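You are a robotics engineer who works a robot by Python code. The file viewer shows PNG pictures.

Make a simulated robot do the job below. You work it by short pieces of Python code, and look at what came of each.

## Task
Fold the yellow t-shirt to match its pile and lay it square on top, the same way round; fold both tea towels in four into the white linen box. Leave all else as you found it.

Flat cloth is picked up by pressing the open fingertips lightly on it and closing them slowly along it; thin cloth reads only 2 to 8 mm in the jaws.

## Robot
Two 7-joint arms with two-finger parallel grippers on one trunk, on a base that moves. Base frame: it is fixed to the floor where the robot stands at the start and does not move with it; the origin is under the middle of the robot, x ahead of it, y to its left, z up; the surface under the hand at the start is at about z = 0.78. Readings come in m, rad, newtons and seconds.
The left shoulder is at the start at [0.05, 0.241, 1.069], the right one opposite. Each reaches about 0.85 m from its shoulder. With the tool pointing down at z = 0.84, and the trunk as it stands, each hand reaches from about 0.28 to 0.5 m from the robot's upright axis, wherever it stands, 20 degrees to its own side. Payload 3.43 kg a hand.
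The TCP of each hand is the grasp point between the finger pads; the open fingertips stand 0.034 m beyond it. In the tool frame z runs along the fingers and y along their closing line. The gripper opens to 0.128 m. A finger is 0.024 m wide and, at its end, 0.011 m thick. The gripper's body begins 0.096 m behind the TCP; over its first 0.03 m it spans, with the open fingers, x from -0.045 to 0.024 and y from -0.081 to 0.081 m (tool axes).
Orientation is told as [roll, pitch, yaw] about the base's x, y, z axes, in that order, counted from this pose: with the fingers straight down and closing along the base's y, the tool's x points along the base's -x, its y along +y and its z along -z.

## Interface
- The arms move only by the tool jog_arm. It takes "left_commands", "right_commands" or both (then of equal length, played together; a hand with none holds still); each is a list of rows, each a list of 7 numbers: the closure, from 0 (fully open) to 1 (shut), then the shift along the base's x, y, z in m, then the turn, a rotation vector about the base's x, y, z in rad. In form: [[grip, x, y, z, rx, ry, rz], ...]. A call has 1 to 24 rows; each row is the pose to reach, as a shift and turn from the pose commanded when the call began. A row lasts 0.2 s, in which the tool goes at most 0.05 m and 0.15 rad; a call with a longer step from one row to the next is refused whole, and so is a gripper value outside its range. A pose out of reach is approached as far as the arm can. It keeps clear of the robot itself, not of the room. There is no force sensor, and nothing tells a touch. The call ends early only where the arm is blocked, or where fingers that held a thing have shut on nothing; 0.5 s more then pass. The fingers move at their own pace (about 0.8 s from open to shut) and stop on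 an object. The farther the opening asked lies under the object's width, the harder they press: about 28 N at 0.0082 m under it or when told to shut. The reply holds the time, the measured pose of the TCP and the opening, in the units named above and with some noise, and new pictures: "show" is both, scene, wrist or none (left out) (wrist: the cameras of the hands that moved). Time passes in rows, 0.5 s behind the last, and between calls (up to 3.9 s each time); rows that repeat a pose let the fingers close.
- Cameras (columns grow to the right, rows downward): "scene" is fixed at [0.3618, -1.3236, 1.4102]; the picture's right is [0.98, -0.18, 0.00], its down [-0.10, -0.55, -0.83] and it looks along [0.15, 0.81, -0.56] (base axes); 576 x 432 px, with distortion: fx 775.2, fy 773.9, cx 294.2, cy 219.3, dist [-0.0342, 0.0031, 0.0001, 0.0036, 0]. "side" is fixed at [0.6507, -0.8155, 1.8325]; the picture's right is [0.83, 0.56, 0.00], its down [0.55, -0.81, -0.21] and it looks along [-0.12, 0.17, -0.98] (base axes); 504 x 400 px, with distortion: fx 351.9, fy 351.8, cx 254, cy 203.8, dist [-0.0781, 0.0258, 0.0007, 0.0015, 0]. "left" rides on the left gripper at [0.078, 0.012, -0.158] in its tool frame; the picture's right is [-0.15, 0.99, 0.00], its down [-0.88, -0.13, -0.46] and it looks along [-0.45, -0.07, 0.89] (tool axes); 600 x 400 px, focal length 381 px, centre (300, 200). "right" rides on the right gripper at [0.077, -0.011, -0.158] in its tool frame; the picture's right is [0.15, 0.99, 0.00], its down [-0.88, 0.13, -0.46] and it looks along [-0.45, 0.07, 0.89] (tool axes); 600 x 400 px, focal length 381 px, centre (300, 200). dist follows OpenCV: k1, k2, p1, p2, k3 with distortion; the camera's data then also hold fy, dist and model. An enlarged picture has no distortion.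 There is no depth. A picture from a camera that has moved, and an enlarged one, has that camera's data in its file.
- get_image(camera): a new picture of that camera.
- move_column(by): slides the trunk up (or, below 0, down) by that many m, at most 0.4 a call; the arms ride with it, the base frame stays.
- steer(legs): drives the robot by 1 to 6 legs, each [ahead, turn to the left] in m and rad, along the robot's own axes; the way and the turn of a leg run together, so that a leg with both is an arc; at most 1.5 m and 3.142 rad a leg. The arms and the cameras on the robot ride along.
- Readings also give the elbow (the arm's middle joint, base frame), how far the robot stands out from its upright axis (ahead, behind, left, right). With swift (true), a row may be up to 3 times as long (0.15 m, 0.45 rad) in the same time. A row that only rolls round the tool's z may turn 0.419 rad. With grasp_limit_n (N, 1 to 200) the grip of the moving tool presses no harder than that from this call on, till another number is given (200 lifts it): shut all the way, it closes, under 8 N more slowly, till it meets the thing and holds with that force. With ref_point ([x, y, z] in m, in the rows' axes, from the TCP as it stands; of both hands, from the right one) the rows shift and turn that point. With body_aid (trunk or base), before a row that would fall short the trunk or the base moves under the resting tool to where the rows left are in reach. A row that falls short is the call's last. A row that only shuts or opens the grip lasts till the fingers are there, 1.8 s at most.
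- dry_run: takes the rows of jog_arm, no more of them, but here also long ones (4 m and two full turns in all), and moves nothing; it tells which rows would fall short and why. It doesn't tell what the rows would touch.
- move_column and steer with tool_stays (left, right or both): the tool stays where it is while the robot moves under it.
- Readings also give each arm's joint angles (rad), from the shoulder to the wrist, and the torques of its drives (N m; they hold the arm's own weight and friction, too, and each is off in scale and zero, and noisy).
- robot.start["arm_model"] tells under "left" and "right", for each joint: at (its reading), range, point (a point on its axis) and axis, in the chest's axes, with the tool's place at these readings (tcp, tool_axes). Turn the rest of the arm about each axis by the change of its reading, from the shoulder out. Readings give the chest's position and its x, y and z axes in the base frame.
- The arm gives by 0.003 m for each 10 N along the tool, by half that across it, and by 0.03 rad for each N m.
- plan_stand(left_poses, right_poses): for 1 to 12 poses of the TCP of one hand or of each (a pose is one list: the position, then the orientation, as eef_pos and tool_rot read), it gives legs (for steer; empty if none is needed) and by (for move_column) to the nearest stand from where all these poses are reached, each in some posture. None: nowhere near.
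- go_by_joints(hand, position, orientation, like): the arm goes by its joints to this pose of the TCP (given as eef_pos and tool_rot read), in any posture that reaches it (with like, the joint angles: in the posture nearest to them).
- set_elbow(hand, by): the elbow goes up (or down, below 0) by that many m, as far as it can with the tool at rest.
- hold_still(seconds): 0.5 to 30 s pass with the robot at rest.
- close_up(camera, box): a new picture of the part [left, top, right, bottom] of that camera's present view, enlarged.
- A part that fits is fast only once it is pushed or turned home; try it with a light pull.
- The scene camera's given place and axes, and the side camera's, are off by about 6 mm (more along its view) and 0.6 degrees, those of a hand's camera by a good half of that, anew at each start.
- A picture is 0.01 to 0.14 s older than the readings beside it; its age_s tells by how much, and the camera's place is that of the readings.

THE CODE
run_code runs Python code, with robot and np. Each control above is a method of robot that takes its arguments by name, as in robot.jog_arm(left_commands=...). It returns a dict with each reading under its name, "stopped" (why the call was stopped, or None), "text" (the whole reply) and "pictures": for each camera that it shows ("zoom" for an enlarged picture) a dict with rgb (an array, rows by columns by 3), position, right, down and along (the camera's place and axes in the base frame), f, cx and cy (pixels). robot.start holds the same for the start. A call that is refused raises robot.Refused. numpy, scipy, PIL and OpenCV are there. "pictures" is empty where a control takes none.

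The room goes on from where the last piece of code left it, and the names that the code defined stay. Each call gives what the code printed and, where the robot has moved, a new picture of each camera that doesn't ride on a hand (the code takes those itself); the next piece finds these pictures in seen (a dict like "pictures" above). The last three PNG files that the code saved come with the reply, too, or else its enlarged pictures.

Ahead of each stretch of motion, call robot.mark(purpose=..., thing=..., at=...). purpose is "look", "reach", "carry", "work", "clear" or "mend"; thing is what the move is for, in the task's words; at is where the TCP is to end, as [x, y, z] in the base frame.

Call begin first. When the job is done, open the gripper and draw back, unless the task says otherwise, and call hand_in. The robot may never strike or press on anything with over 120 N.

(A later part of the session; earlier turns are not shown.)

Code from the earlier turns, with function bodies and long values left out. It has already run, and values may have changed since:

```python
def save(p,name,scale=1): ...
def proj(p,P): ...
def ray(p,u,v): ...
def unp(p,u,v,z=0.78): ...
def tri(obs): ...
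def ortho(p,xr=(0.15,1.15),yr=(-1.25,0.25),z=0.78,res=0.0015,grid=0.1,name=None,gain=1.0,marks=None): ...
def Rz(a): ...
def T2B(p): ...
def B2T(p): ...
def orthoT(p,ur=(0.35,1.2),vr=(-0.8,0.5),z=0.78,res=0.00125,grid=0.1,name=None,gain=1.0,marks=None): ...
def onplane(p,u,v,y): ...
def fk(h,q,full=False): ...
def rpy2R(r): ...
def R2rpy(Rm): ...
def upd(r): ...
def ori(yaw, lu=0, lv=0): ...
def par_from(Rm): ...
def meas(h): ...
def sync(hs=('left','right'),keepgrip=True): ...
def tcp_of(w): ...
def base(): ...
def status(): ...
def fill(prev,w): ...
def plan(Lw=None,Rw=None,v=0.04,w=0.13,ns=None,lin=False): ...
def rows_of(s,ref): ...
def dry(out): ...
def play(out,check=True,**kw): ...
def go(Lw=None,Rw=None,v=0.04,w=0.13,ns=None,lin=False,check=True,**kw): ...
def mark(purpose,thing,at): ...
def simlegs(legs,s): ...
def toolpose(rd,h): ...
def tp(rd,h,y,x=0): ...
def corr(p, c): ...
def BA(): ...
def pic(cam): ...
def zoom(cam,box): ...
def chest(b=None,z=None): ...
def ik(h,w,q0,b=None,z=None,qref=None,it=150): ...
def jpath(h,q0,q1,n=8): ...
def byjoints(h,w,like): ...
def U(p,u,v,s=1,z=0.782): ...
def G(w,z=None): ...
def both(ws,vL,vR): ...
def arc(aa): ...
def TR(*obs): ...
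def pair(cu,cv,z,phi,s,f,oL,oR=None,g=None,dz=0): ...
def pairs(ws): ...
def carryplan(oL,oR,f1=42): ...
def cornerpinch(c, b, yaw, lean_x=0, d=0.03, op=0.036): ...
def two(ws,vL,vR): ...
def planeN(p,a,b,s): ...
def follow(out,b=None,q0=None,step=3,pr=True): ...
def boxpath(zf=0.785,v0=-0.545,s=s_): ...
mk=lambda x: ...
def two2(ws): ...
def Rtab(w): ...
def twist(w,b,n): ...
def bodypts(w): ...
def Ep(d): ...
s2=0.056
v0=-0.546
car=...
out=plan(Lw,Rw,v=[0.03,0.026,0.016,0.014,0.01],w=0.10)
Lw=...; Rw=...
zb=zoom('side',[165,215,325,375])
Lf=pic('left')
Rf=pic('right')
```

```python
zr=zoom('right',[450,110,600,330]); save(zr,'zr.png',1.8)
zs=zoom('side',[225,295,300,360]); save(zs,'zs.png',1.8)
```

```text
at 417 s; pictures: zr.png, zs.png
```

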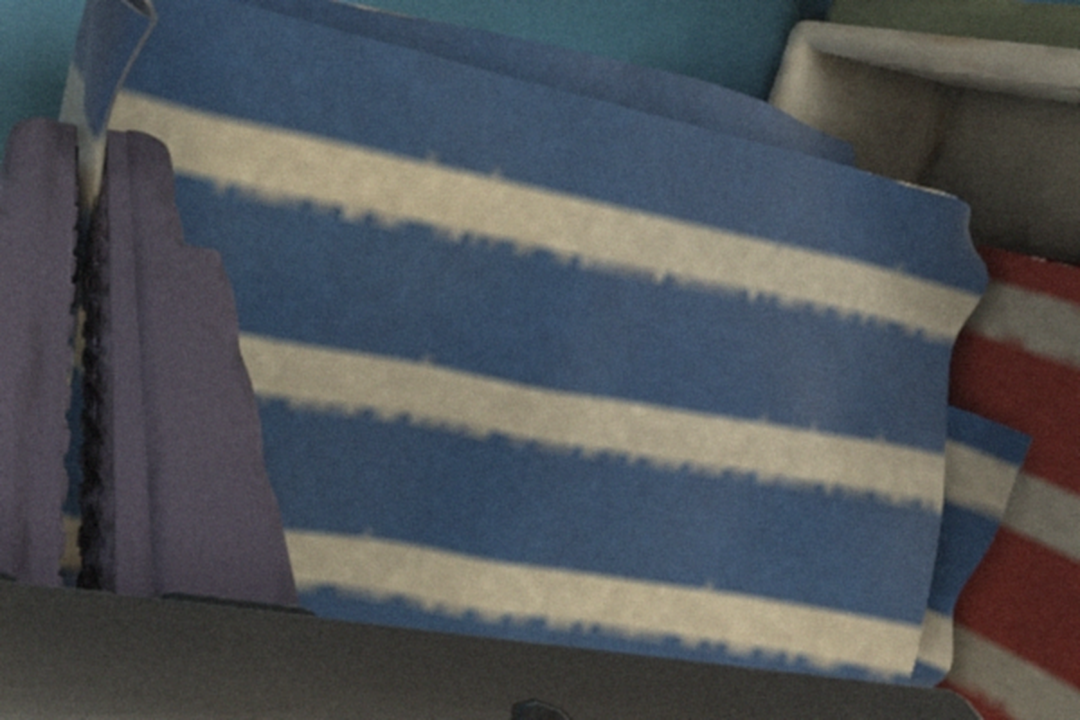

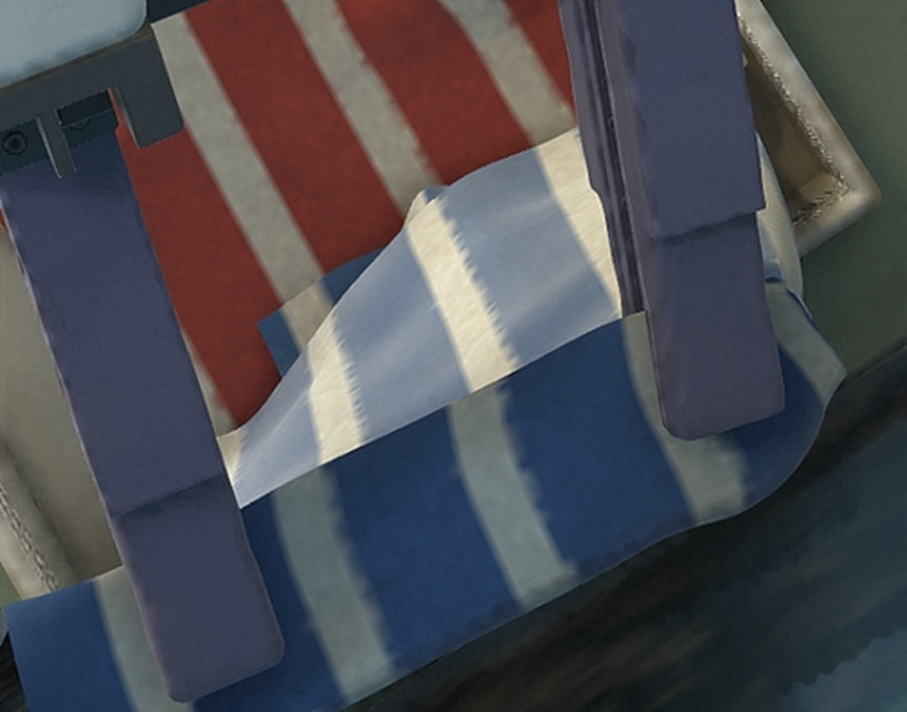

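```python
print('inner corner',TR((zr,1030,437,1.8),(zs,258,322,1.8)))
print('inner at outer edge',TR((zr,948,406,1.8),(zs,280,374,1.8)))
print('outer stripe2',TR((zr,943,455,1.8),(zs,308,350,1.8)),TR((zr,940,510,1.8),(zs,333,308,1.8)))
print('outer stripe3',TR((zr,918,626,1.8),(zs,405,226,1.8)))
print('inner stripe2',TR((zr,950,665,1.8),(zs,425,190,1.8)))
print('far right corner',[U(zr,850,145,1.8,z) for z in (0.81,0.82,0.83)])
print('near right corner',[U(zr,966,203,1.8,z) for z in (0.81,0.82,0.83)])
```

```text
inner corner (array([ 1.0135, -0.5821,  0.7976]), np.float64(4.0))
inner at outer edge (array([ 1.0267, -0.5833,  0.8067]), np.float64(4.3))
outer stripe2 (array([ 1.0252, -0.5732,  0.8054]), np.float64(1.8)) (array([ 1.0196, -0.562 ,  0.8084]), np.float64(2.0))
outer stripe3 (array([ 1.0126, -0.5359,  0.8112]), np.float64(4.5))
inner stripe2 (array([ 1.0091, -0.5275,  0.8004]), np.float64(5.8))
far right corner [array([ 1.07  , -0.6369,  0.81  ]), array([ 1.0622, -0.6368,  0.82  ]), array([ 1.0545, -0.6367,  0.83  ])]
near right corner [array([ 1.0377, -0.6295,  0.81  ]), array([ 1.0311, -0.6296,  0.82  ]), array([ 1.0245, -0.6298,  0.83  ])]
at 417 s; pictures: none, as the robot has not moved
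```

```python
lay=[(1.056,v0,1.029,84,s2,72,21,-10,0,0)]
Lw,Rw=pairs(lay)
out1=plan(Lw,Rw,v=0.006,w=0.10)
play(out1)
zr=zoom('right',[450,110,600,330]); save(zr,'zr.png',1.4)
status()
```

```text
t 417.7 base [  0.224  -0.292 -15.705] chest z 1.0679 stopped None
left tip [  1.0618  -0.4901   1.0295 -96.2143  69.3741 -28.7019   0.004 ] err [-0.0001  0.0002  0.0005] elbow [ 0.63 -0.16  1.11] q [1.721, 0.073, -1.81, 0.785, 0.656, -0.597, -0.014]
right tip [  1.0497  -0.6012   1.0291  84.0059  70.6308 -17.4214   0.0036] err [-0.0004  0.0005  0.0001] elbow [ 0.51 -0.61  1.09] q [1.644, 0.016, -1.571, 0.588, 0.651, -0.648, -0.681]
at 418 s; pictures: scene, side, zr.png
```

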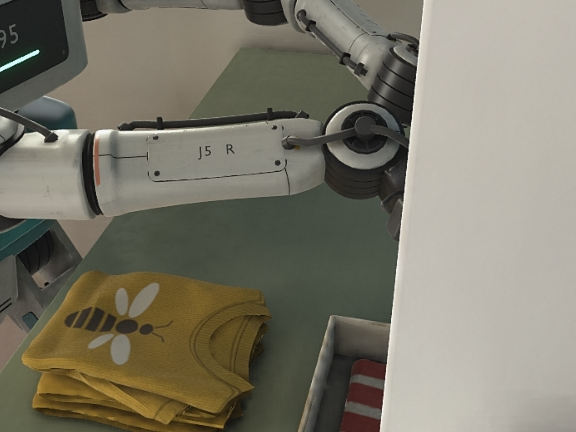

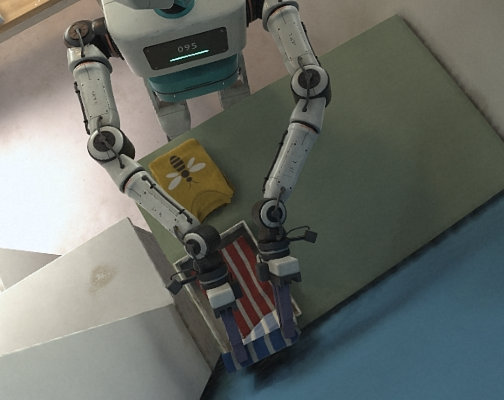

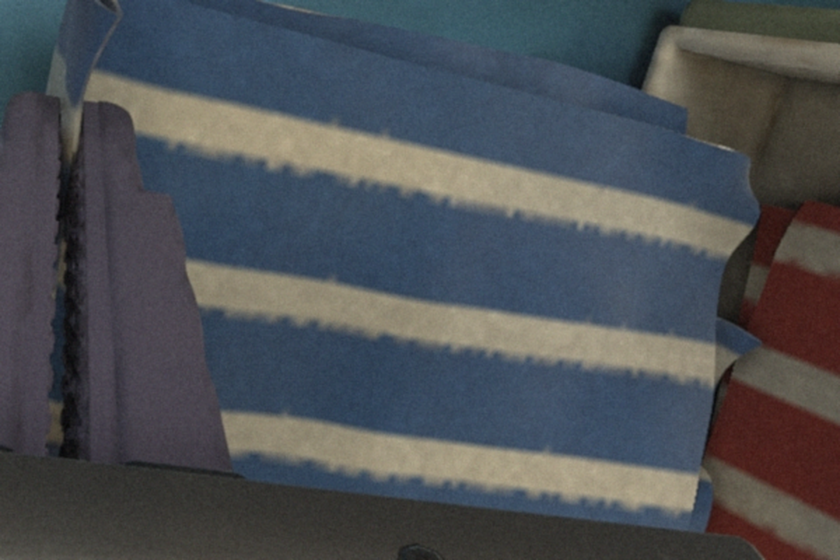

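```python
lay=[(1.046,v0,1.01,85,s2,70,21,-10,0,0),(1.02,v0,0.988,86,s2,65,21,-10,0,0),(0.982,-0.545,0.961,88,s2,56,20,-9,0,0),(0.94,-0.544,0.922,90,s2,45,20,-9,0,0),(0.89,-0.542,0.871,90,s2,32,20,-9,0,0),(0.853,-0.541,0.835,90,s2,23,20,-9,0,0),(0.838,-0.541,0.82,90,s2,20,20,-9,0,0)]
Lw,Rw=pairs(lay)
out=plan(Lw,Rw,v=[0.012,0.016,0.02,0.022,0.022,0.018,0.012],w=0.10)
r=follow(out,step=7)
play(out)
status()
zb=zoom('side',[165,205,315,370]); o=orthoT(zb,ur=(0.73,1.11),vr=(-0.70,-0.39),z=0.805,res=0.0005,grid=0.05,name='o.png')
Lf=pic('left'); save(Lf,'Lf.png',1.6)
Rf=pic('right'); save(Rf,'Rf.png',1.6)
```

```text
left [  1.06  -0.49   1.03 -96.    69.41 -28.41] [ 1.72  0.07 -1.81  0.78  0.66 -0.6  -0.02] 0.0 el [ 0.63 -0.16  1.11] cam [ 0.91 -0.33  1.05]
left [  1.    -0.49   0.97 -92.72  58.28 -23.07] [ 1.74  0.14 -1.79  1.05  0.82 -0.84 -0.01] 0.0 el [ 0.64 -0.13  1.12] cam [ 0.85 -0.33  1.03]
left [  0.89  -0.49   0.87 -90.    32.   -20.  ] [ 1.68  0.2  -1.7   1.21  1.23 -1.03 -0.15] 0.0 el [ 0.64 -0.12  1.1 ] cam [ 0.8  -0.33  1.  ]
left [  0.84  -0.49   0.82 -90.    20.   -20.  ] [ 1.61  0.22 -1.67  1.23  1.38 -1.07 -0.21] 0.0 el [ 0.64 -0.11  1.08] cam [ 0.78 -0.32  0.96]
right [  1.05  -0.6    1.03  84.    70.56 -17.47] [ 1.64  0.01 -1.57  0.58  0.65 -0.64 -0.69] 0.0 el [ 0.51 -0.61  1.09] cam [ 0.85 -0.65  1.1 ]
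right [  0.99  -0.6    0.97  87.28  58.8  -12.09] [ 1.64  0.22 -1.56  0.96  0.83 -0.86 -0.77] 0.0 el [ 0.49 -0.67  1.09] cam [ 0.81 -0.66  1.08]
right [ 0.89 -0.6   0.87 90.   32.   -9.  ] [ 1.62  0.29 -1.56  1.09  1.17 -1.22 -0.98] 0.0 el [ 0.48 -0.69  1.08] cam [ 0.78 -0.67  1.05]
right [ 0.84 -0.6   0.82 90.   20.   -9.  ] [ 1.58  0.3  -1.58  1.1   1.26 -1.35 -1.  ] 0.0 el [ 0.48 -0.69  1.07] cam [ 0.77 -0.67  1.02]
t 422.3 base [  0.224  -0.292 -15.705] chest z 1.0665 stopped None
left tip [  0.8378  -0.4853   0.8207 -90.1162  20.0809 -20.1828   0.004 ] err [-0.0002 -0.0003  0.0007] elbow [ 0.64 -0.11  1.08] q [1.627, 0.218, -1.691, 1.236, 1.395, -1.058, -0.209]
right tip [ 0.838  -0.5971  0.8205 90.2796 20.1613 -8.9696  0.0032] err [ 0.     -0.0001  0.0005] elbow [ 0.48 -0.69  1.07] q [1.597, 0.298, -1.604, 1.107, 1.285, -1.34, -1.002]
at 422 s; pictures: scene, side, o.png, Lf.png, Rf.png
```

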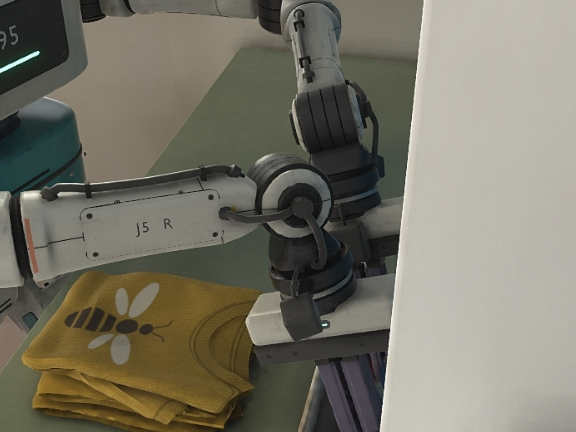

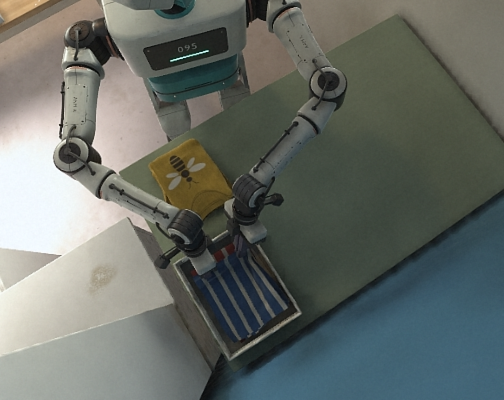

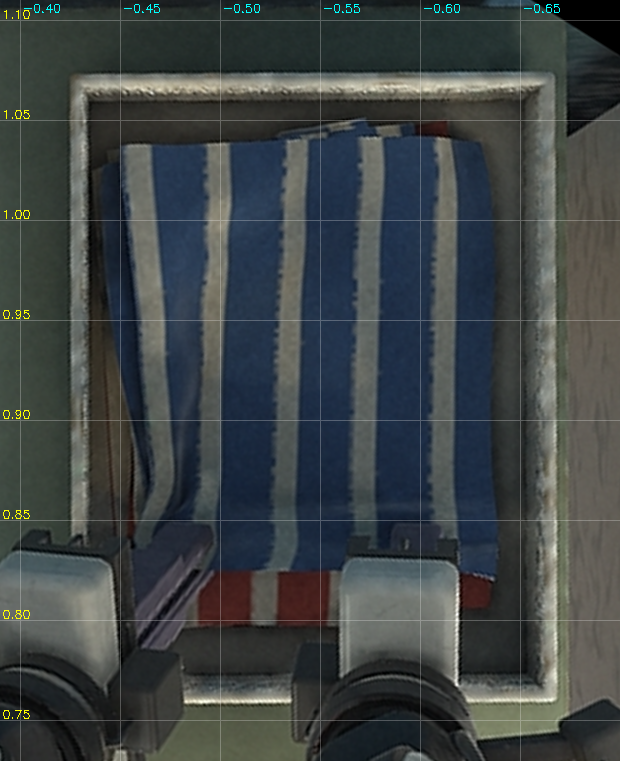

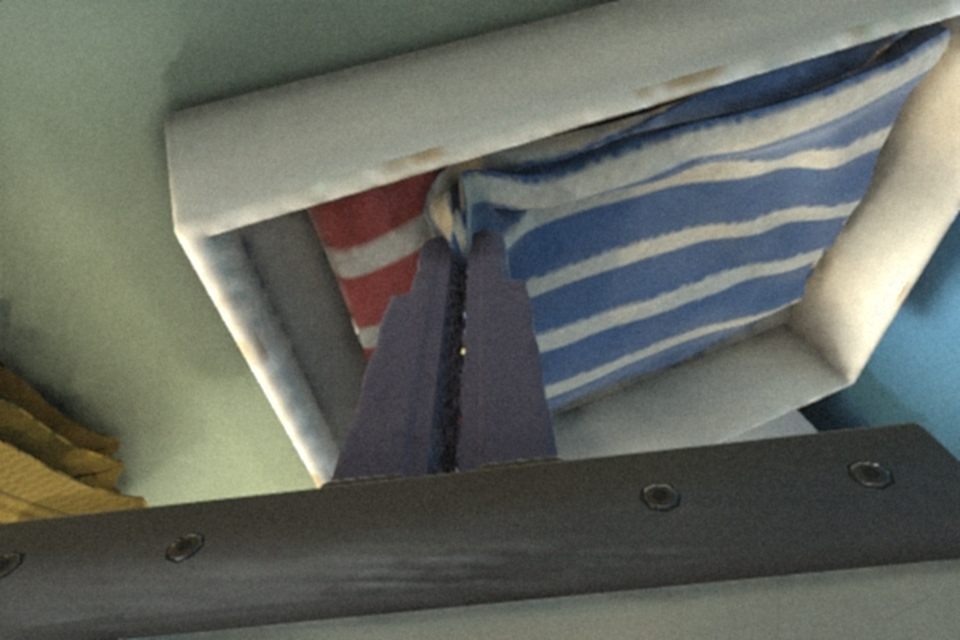

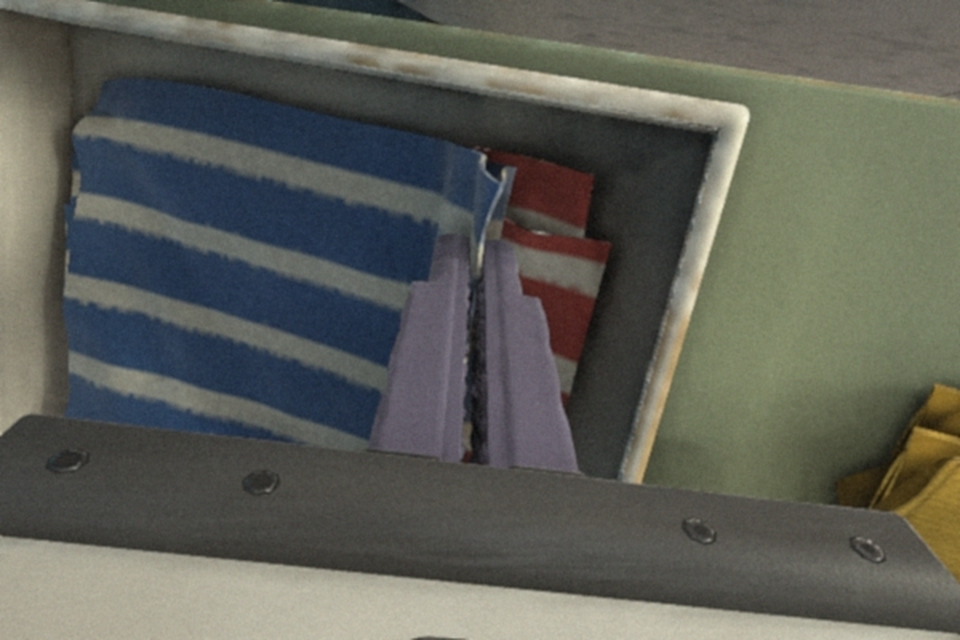

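```python
vv=-0.541
rel=[(0.834,vv,0.816,90,s2,21,20,-9,0,0),(0.833,vv,0.817,90,s2,22,20,-9,0.02,0),(0.818,vv,0.826,90,s2,25,20,-9,0.022,0),(0.803,vv,0.85,90,s2,27,20,-9,0.026,0),(0.785,-0.535,0.90,90,0.065,26,20,-7,0.04,0)]
Lw,Rw=pairs(rel)
Lw.append([0.72,-0.36,0.97,-85,22,-12,0.07]); Rw.append([0.72,-0.61,0.975,88,20,-2,0.07])
out=plan(Lw,Rw,v=[0.006,0.004,0.008,0.012,0.025,0.035],ns=[1,3,2,2,None,None])
r=follow(out,step=5)
mark('clear','blue tea towel',[0.72,-0.36,1.0])
play(out)
status()
zb=zoom('side',[165,205,315,370]); save(zb,'zb.png',2.0); o=orthoT(zb,ur=(0.73,1.11),vr=(-0.70,-0.39),z=0.808,res=0.0005,grid=0.05,name='o.png')
Rf=pic('right'); save(Rf,'Rf.png',1.6)
```

```text
left [  0.84  -0.49   0.82 -90.    20.   -20.  ] [ 1.63  0.22 -1.69  1.23  1.4  -1.06 -0.21] 0.0 el [ 0.64 -0.11  1.08] cam [ 0.78 -0.32  0.96]
left [  0.83  -0.49   0.82 -90.    22.   -20.  ] [ 1.63  0.23 -1.71  1.3   1.34 -1.04 -0.13] 0.0 el [ 0.64 -0.11  1.08] cam [ 0.77 -0.32  0.96]
left [  0.81  -0.49   0.84 -90.    26.66 -20.  ] [ 1.69  0.26 -1.74  1.48  1.22 -1.08  0.06] 0.0 el [ 0.64 -0.1   1.1 ] cam [ 0.73 -0.33  0.97]
left [  0.78  -0.46   0.92 -89.74  25.47 -19.58] [ 1.83  0.34 -1.65  1.63  1.36 -1.22  0.07] 0.0 el [ 0.64 -0.07  1.14] cam [ 0.7  -0.3   1.05]
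left [  0.72  -0.36   0.97 -85.    22.   -12.  ] [ 1.99  0.54 -1.58  1.87  1.58 -1.47  0.14] 0.0 el [ 0.62 -0.01  1.18] cam [ 0.64 -0.22  1.13]
right [ 0.84 -0.6   0.82 90.   20.   -9.  ] [ 1.6   0.3  -1.6   1.1   1.29 -1.34 -1.  ] 0.0 el [ 0.48 -0.69  1.07] cam [ 0.77 -0.67  1.02]
right [ 0.83 -0.6   0.82 90.   22.   -9.  ] [ 1.59  0.34 -1.61  1.19  1.25 -1.31 -0.94] 0.0 el [ 0.47 -0.7   1.07] cam [ 0.76 -0.67  1.01]
right [ 0.81 -0.6   0.84 90.   26.66 -9.  ] [ 1.62  0.47 -1.61  1.45  1.19 -1.32 -0.8 ] 0.0 el [ 0.45 -0.74  1.08] cam [ 0.72 -0.67  1.03]
right [ 0.78 -0.6   0.92 89.9  25.34 -6.17] [ 1.74  0.56 -1.53  1.54  1.34 -1.45 -0.85] 0.0 el [ 0.43 -0.76  1.11] cam [ 0.69 -0.68  1.1 ]
right [ 0.72 -0.61  0.98 88.   20.   -2.  ] [ 1.84  0.65 -1.43  1.59  1.55 -1.61 -0.87] 0.0 el [ 0.4  -0.77  1.14] cam [ 0.65 -0.7   1.16]
t 427.2 base [  0.224  -0.292 -15.705] chest z 1.0685 stopped None
left tip [  0.7205  -0.3597   0.9703 -85.2161  21.9918 -12.1006   0.0698] err [0.0005 0.0003 0.0003] elbow [ 0.62 -0.01  1.18] q [1.981, 0.546, -1.571, 1.876, 1.578, -1.471, 0.136]
right tip [ 0.7198 -0.6101  0.9746 87.9592 20.1586 -2.1233  0.0698] err [-0.0002 -0.0001 -0.0004] elbow [ 0.4  -0.77  1.14] q [1.841, 0.654, -1.443, 1.597, 1.545, -1.606, -0.86]
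at 427 s; pictures: scene, side, zb.png, o.png, Rf.png
```

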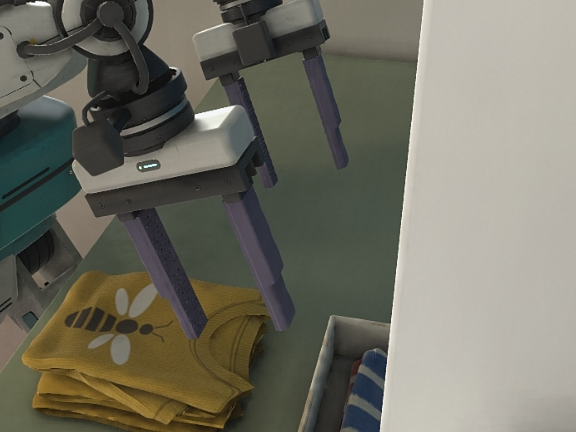

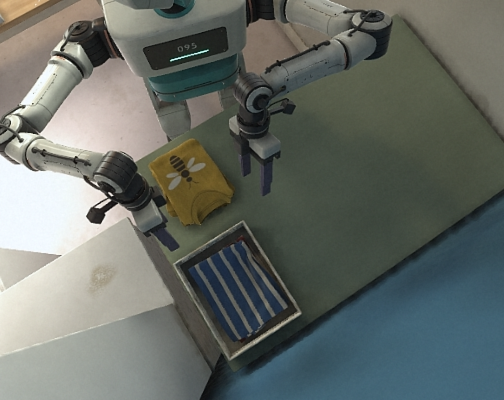

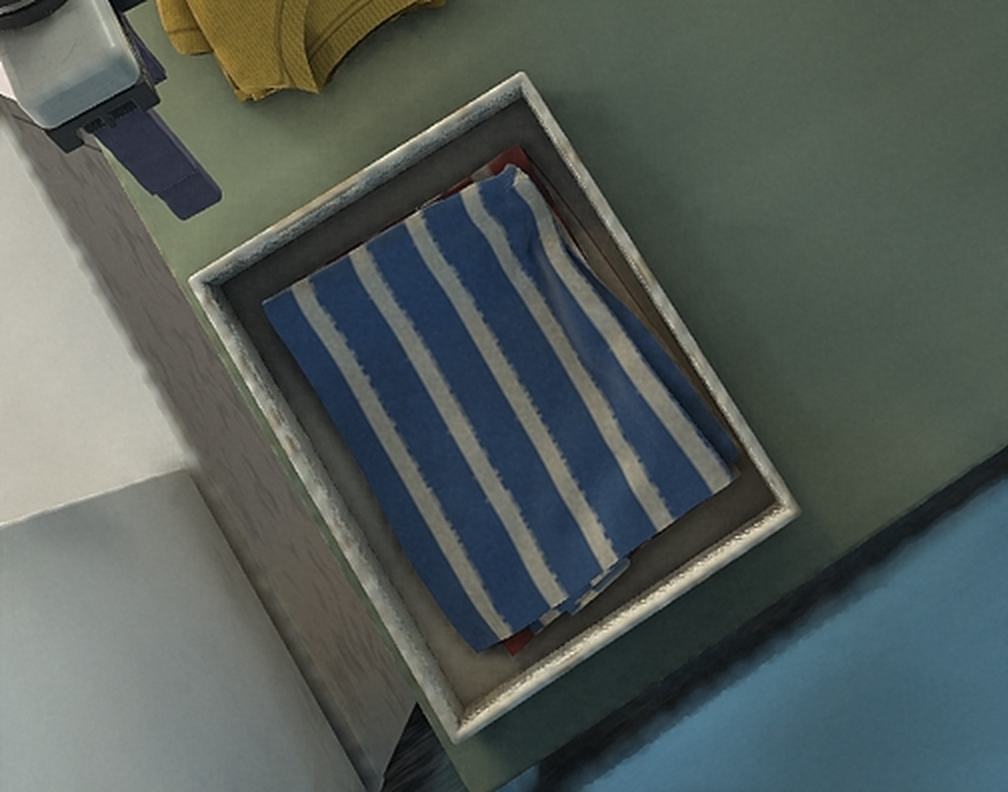

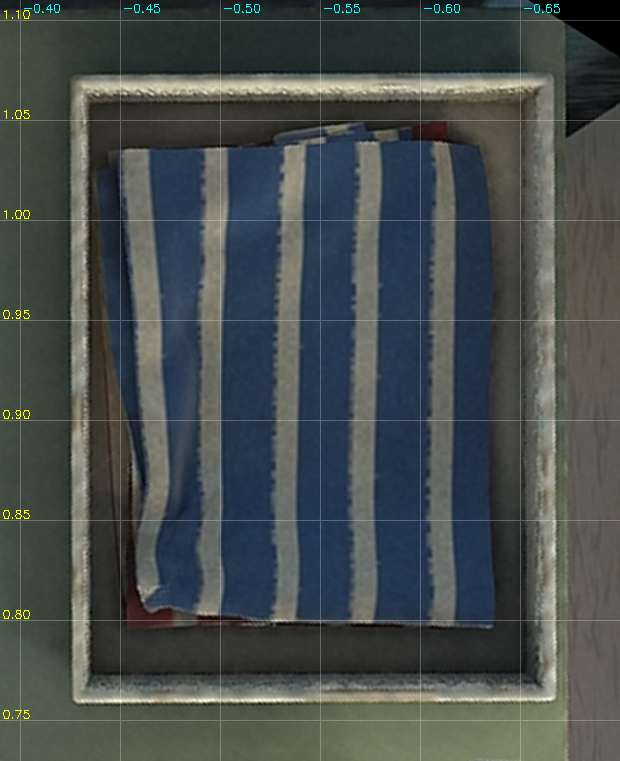

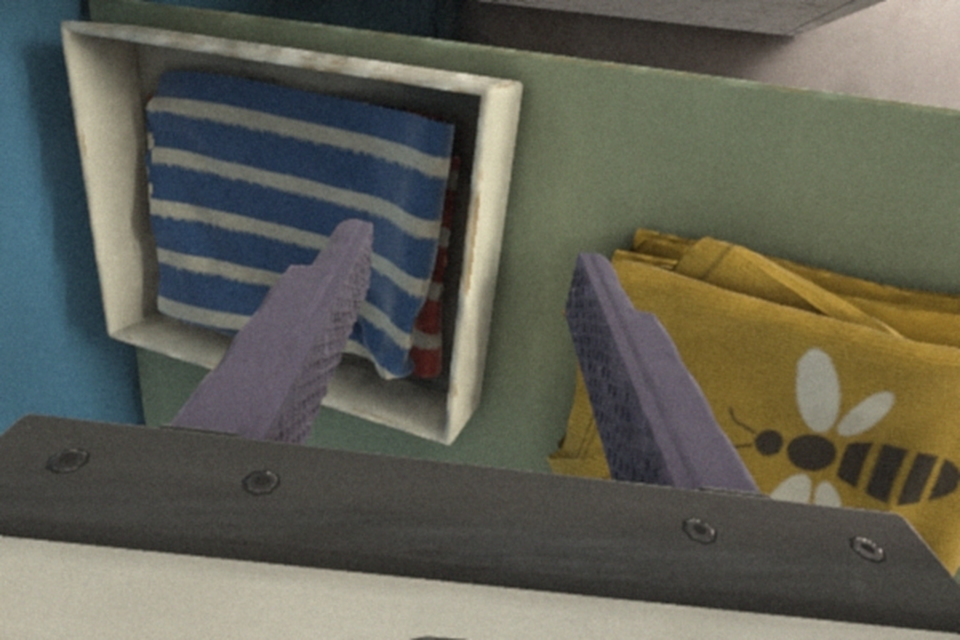

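```python
zc=zoom('scene',[300,310,400,432]); save(zc,'zc.png',1.8)
zr=zoom('right',[190,150,310,260]); save(zr,'zr.png',1.6)
Lf=pic('left'); save(Lf,'Lf.png',1.8)
print(TR((zb,513,166,2.0),(Rf,396,378,1.6)))
print(TR((zb,263,302,2.0),(Rf,453,125,1.6)))
print(TR((zb,735,478,2.0),(Rf,160,310,1.6)))
```

```text
(array([ 0.8111, -0.4647,  0.8329]), np.float64(1.5))
(array([ 0.797 , -0.6347,  0.8098]), np.float64(0.1))
(array([ 1.0354, -0.4502,  0.8141]), np.float64(1.7))
at 427 s; pictures: zc.png, zr.png, Lf.png
```

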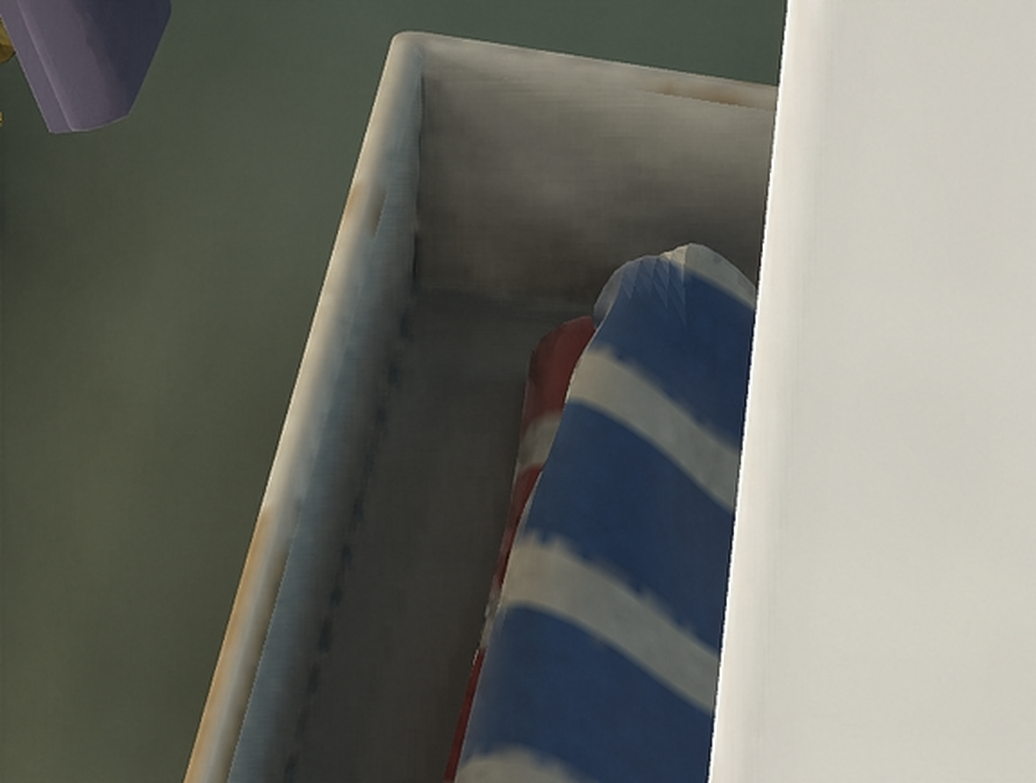

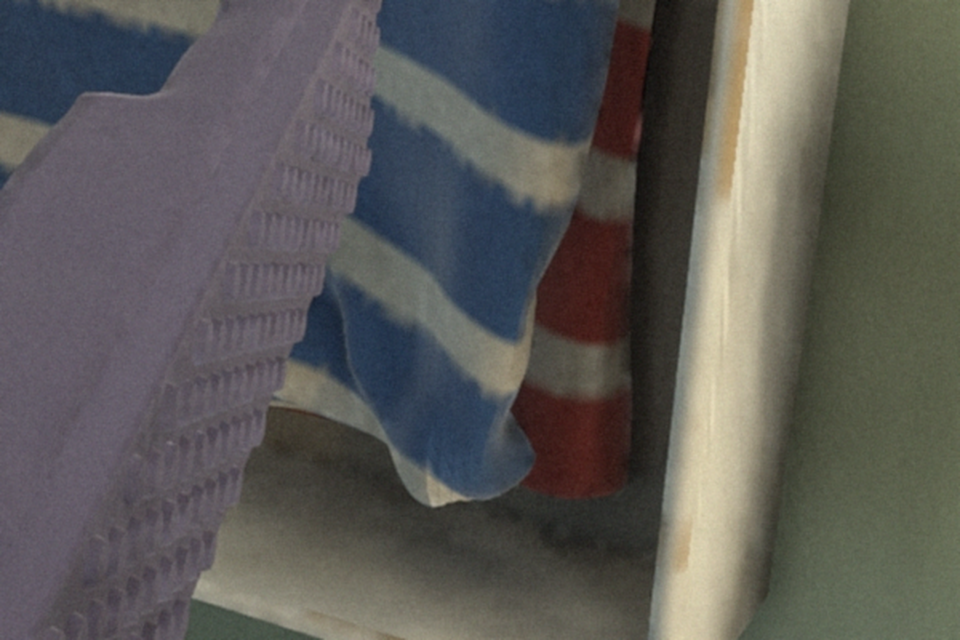

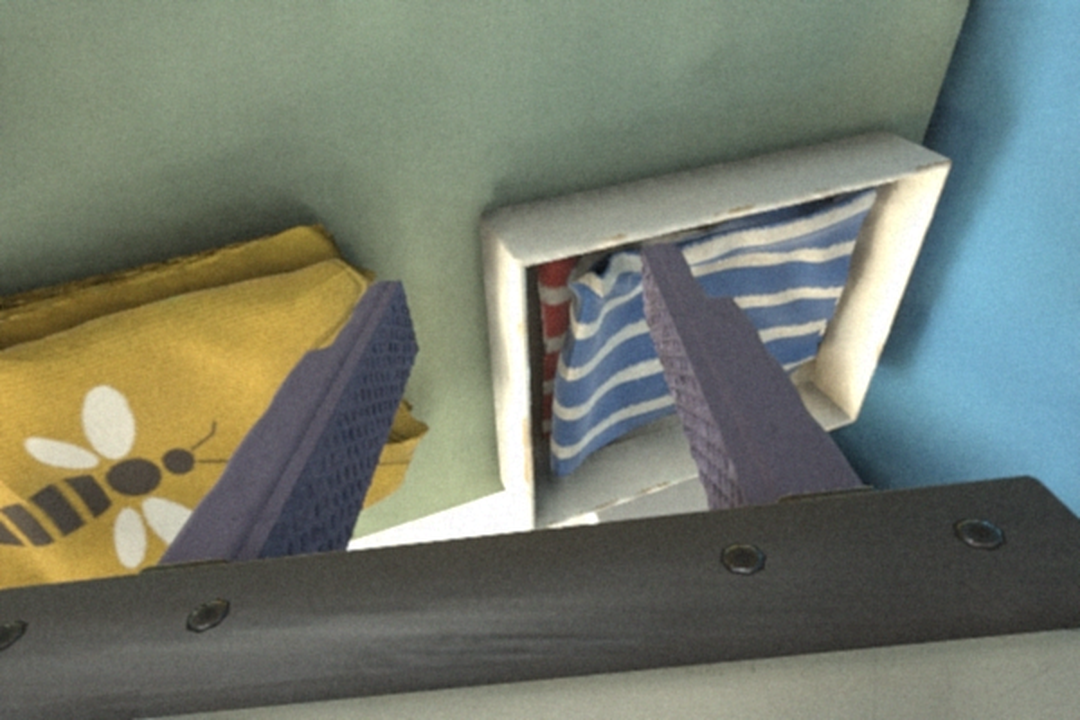

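```python
zp=zoom('side',[135,125,255,240]); o=orthoT(zp,ur=(0.43,0.76),vr=(-0.66,-0.35),z=0.845,res=0.0005,grid=0.05,name='o.png')
zc=zoom('scene',[0,240,300,432]); save(zc,'zc.png',1.8)
s0=robot.start['pictures']['side']['rgb']; s1=pic('side')['rgb']
from PIL import Image
Image.fromarray(np.hstack([s0,s1])).resize((1512,600)).save('cmp.png')
```

```text
at 427 s; pictures: o.png, zc.png, cmp.png
```

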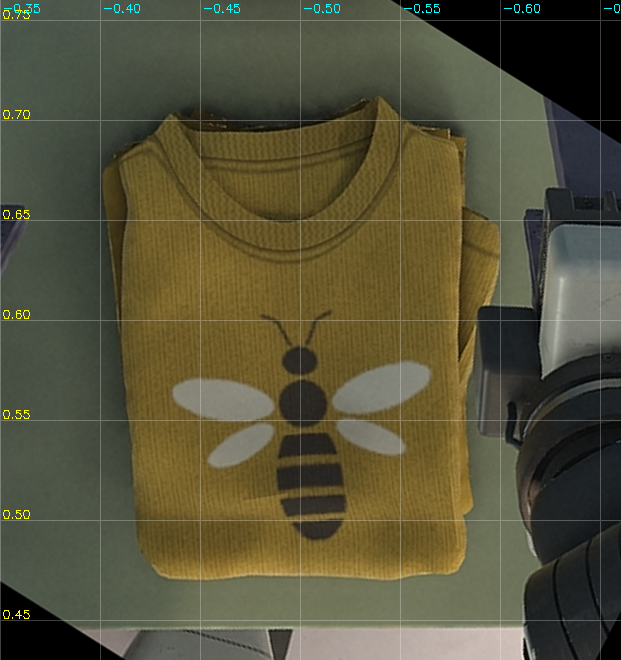

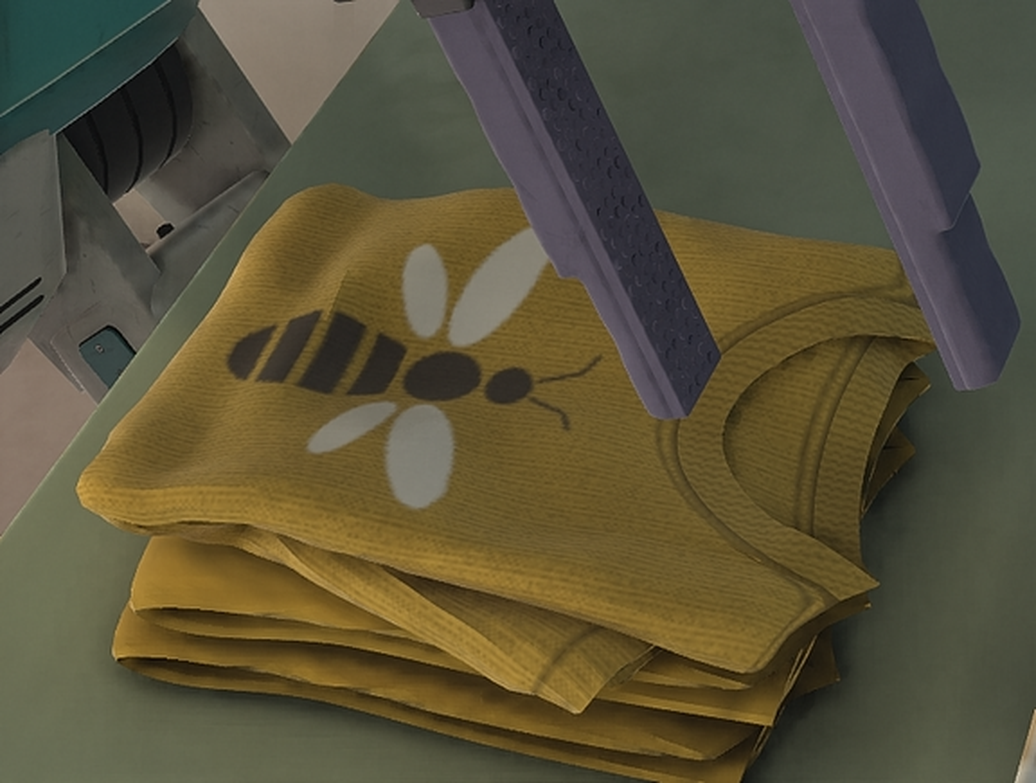

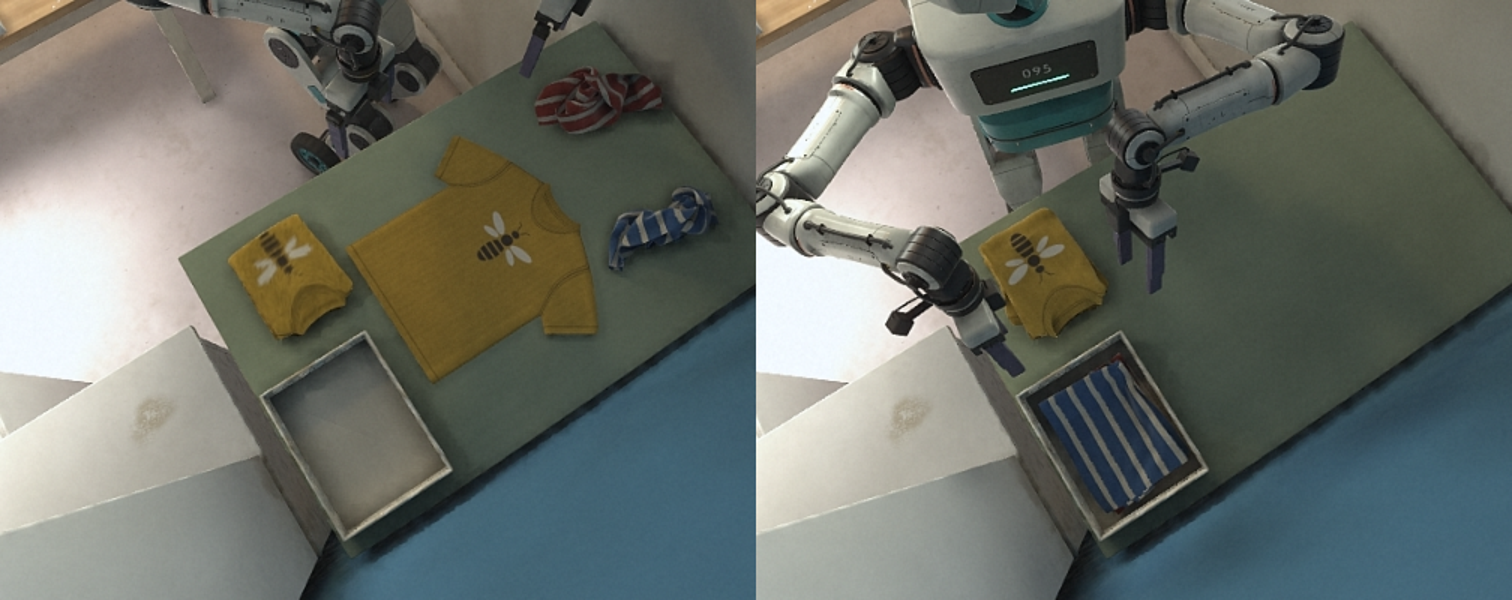

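Request:
hand_in()

```text
Handed in.
```

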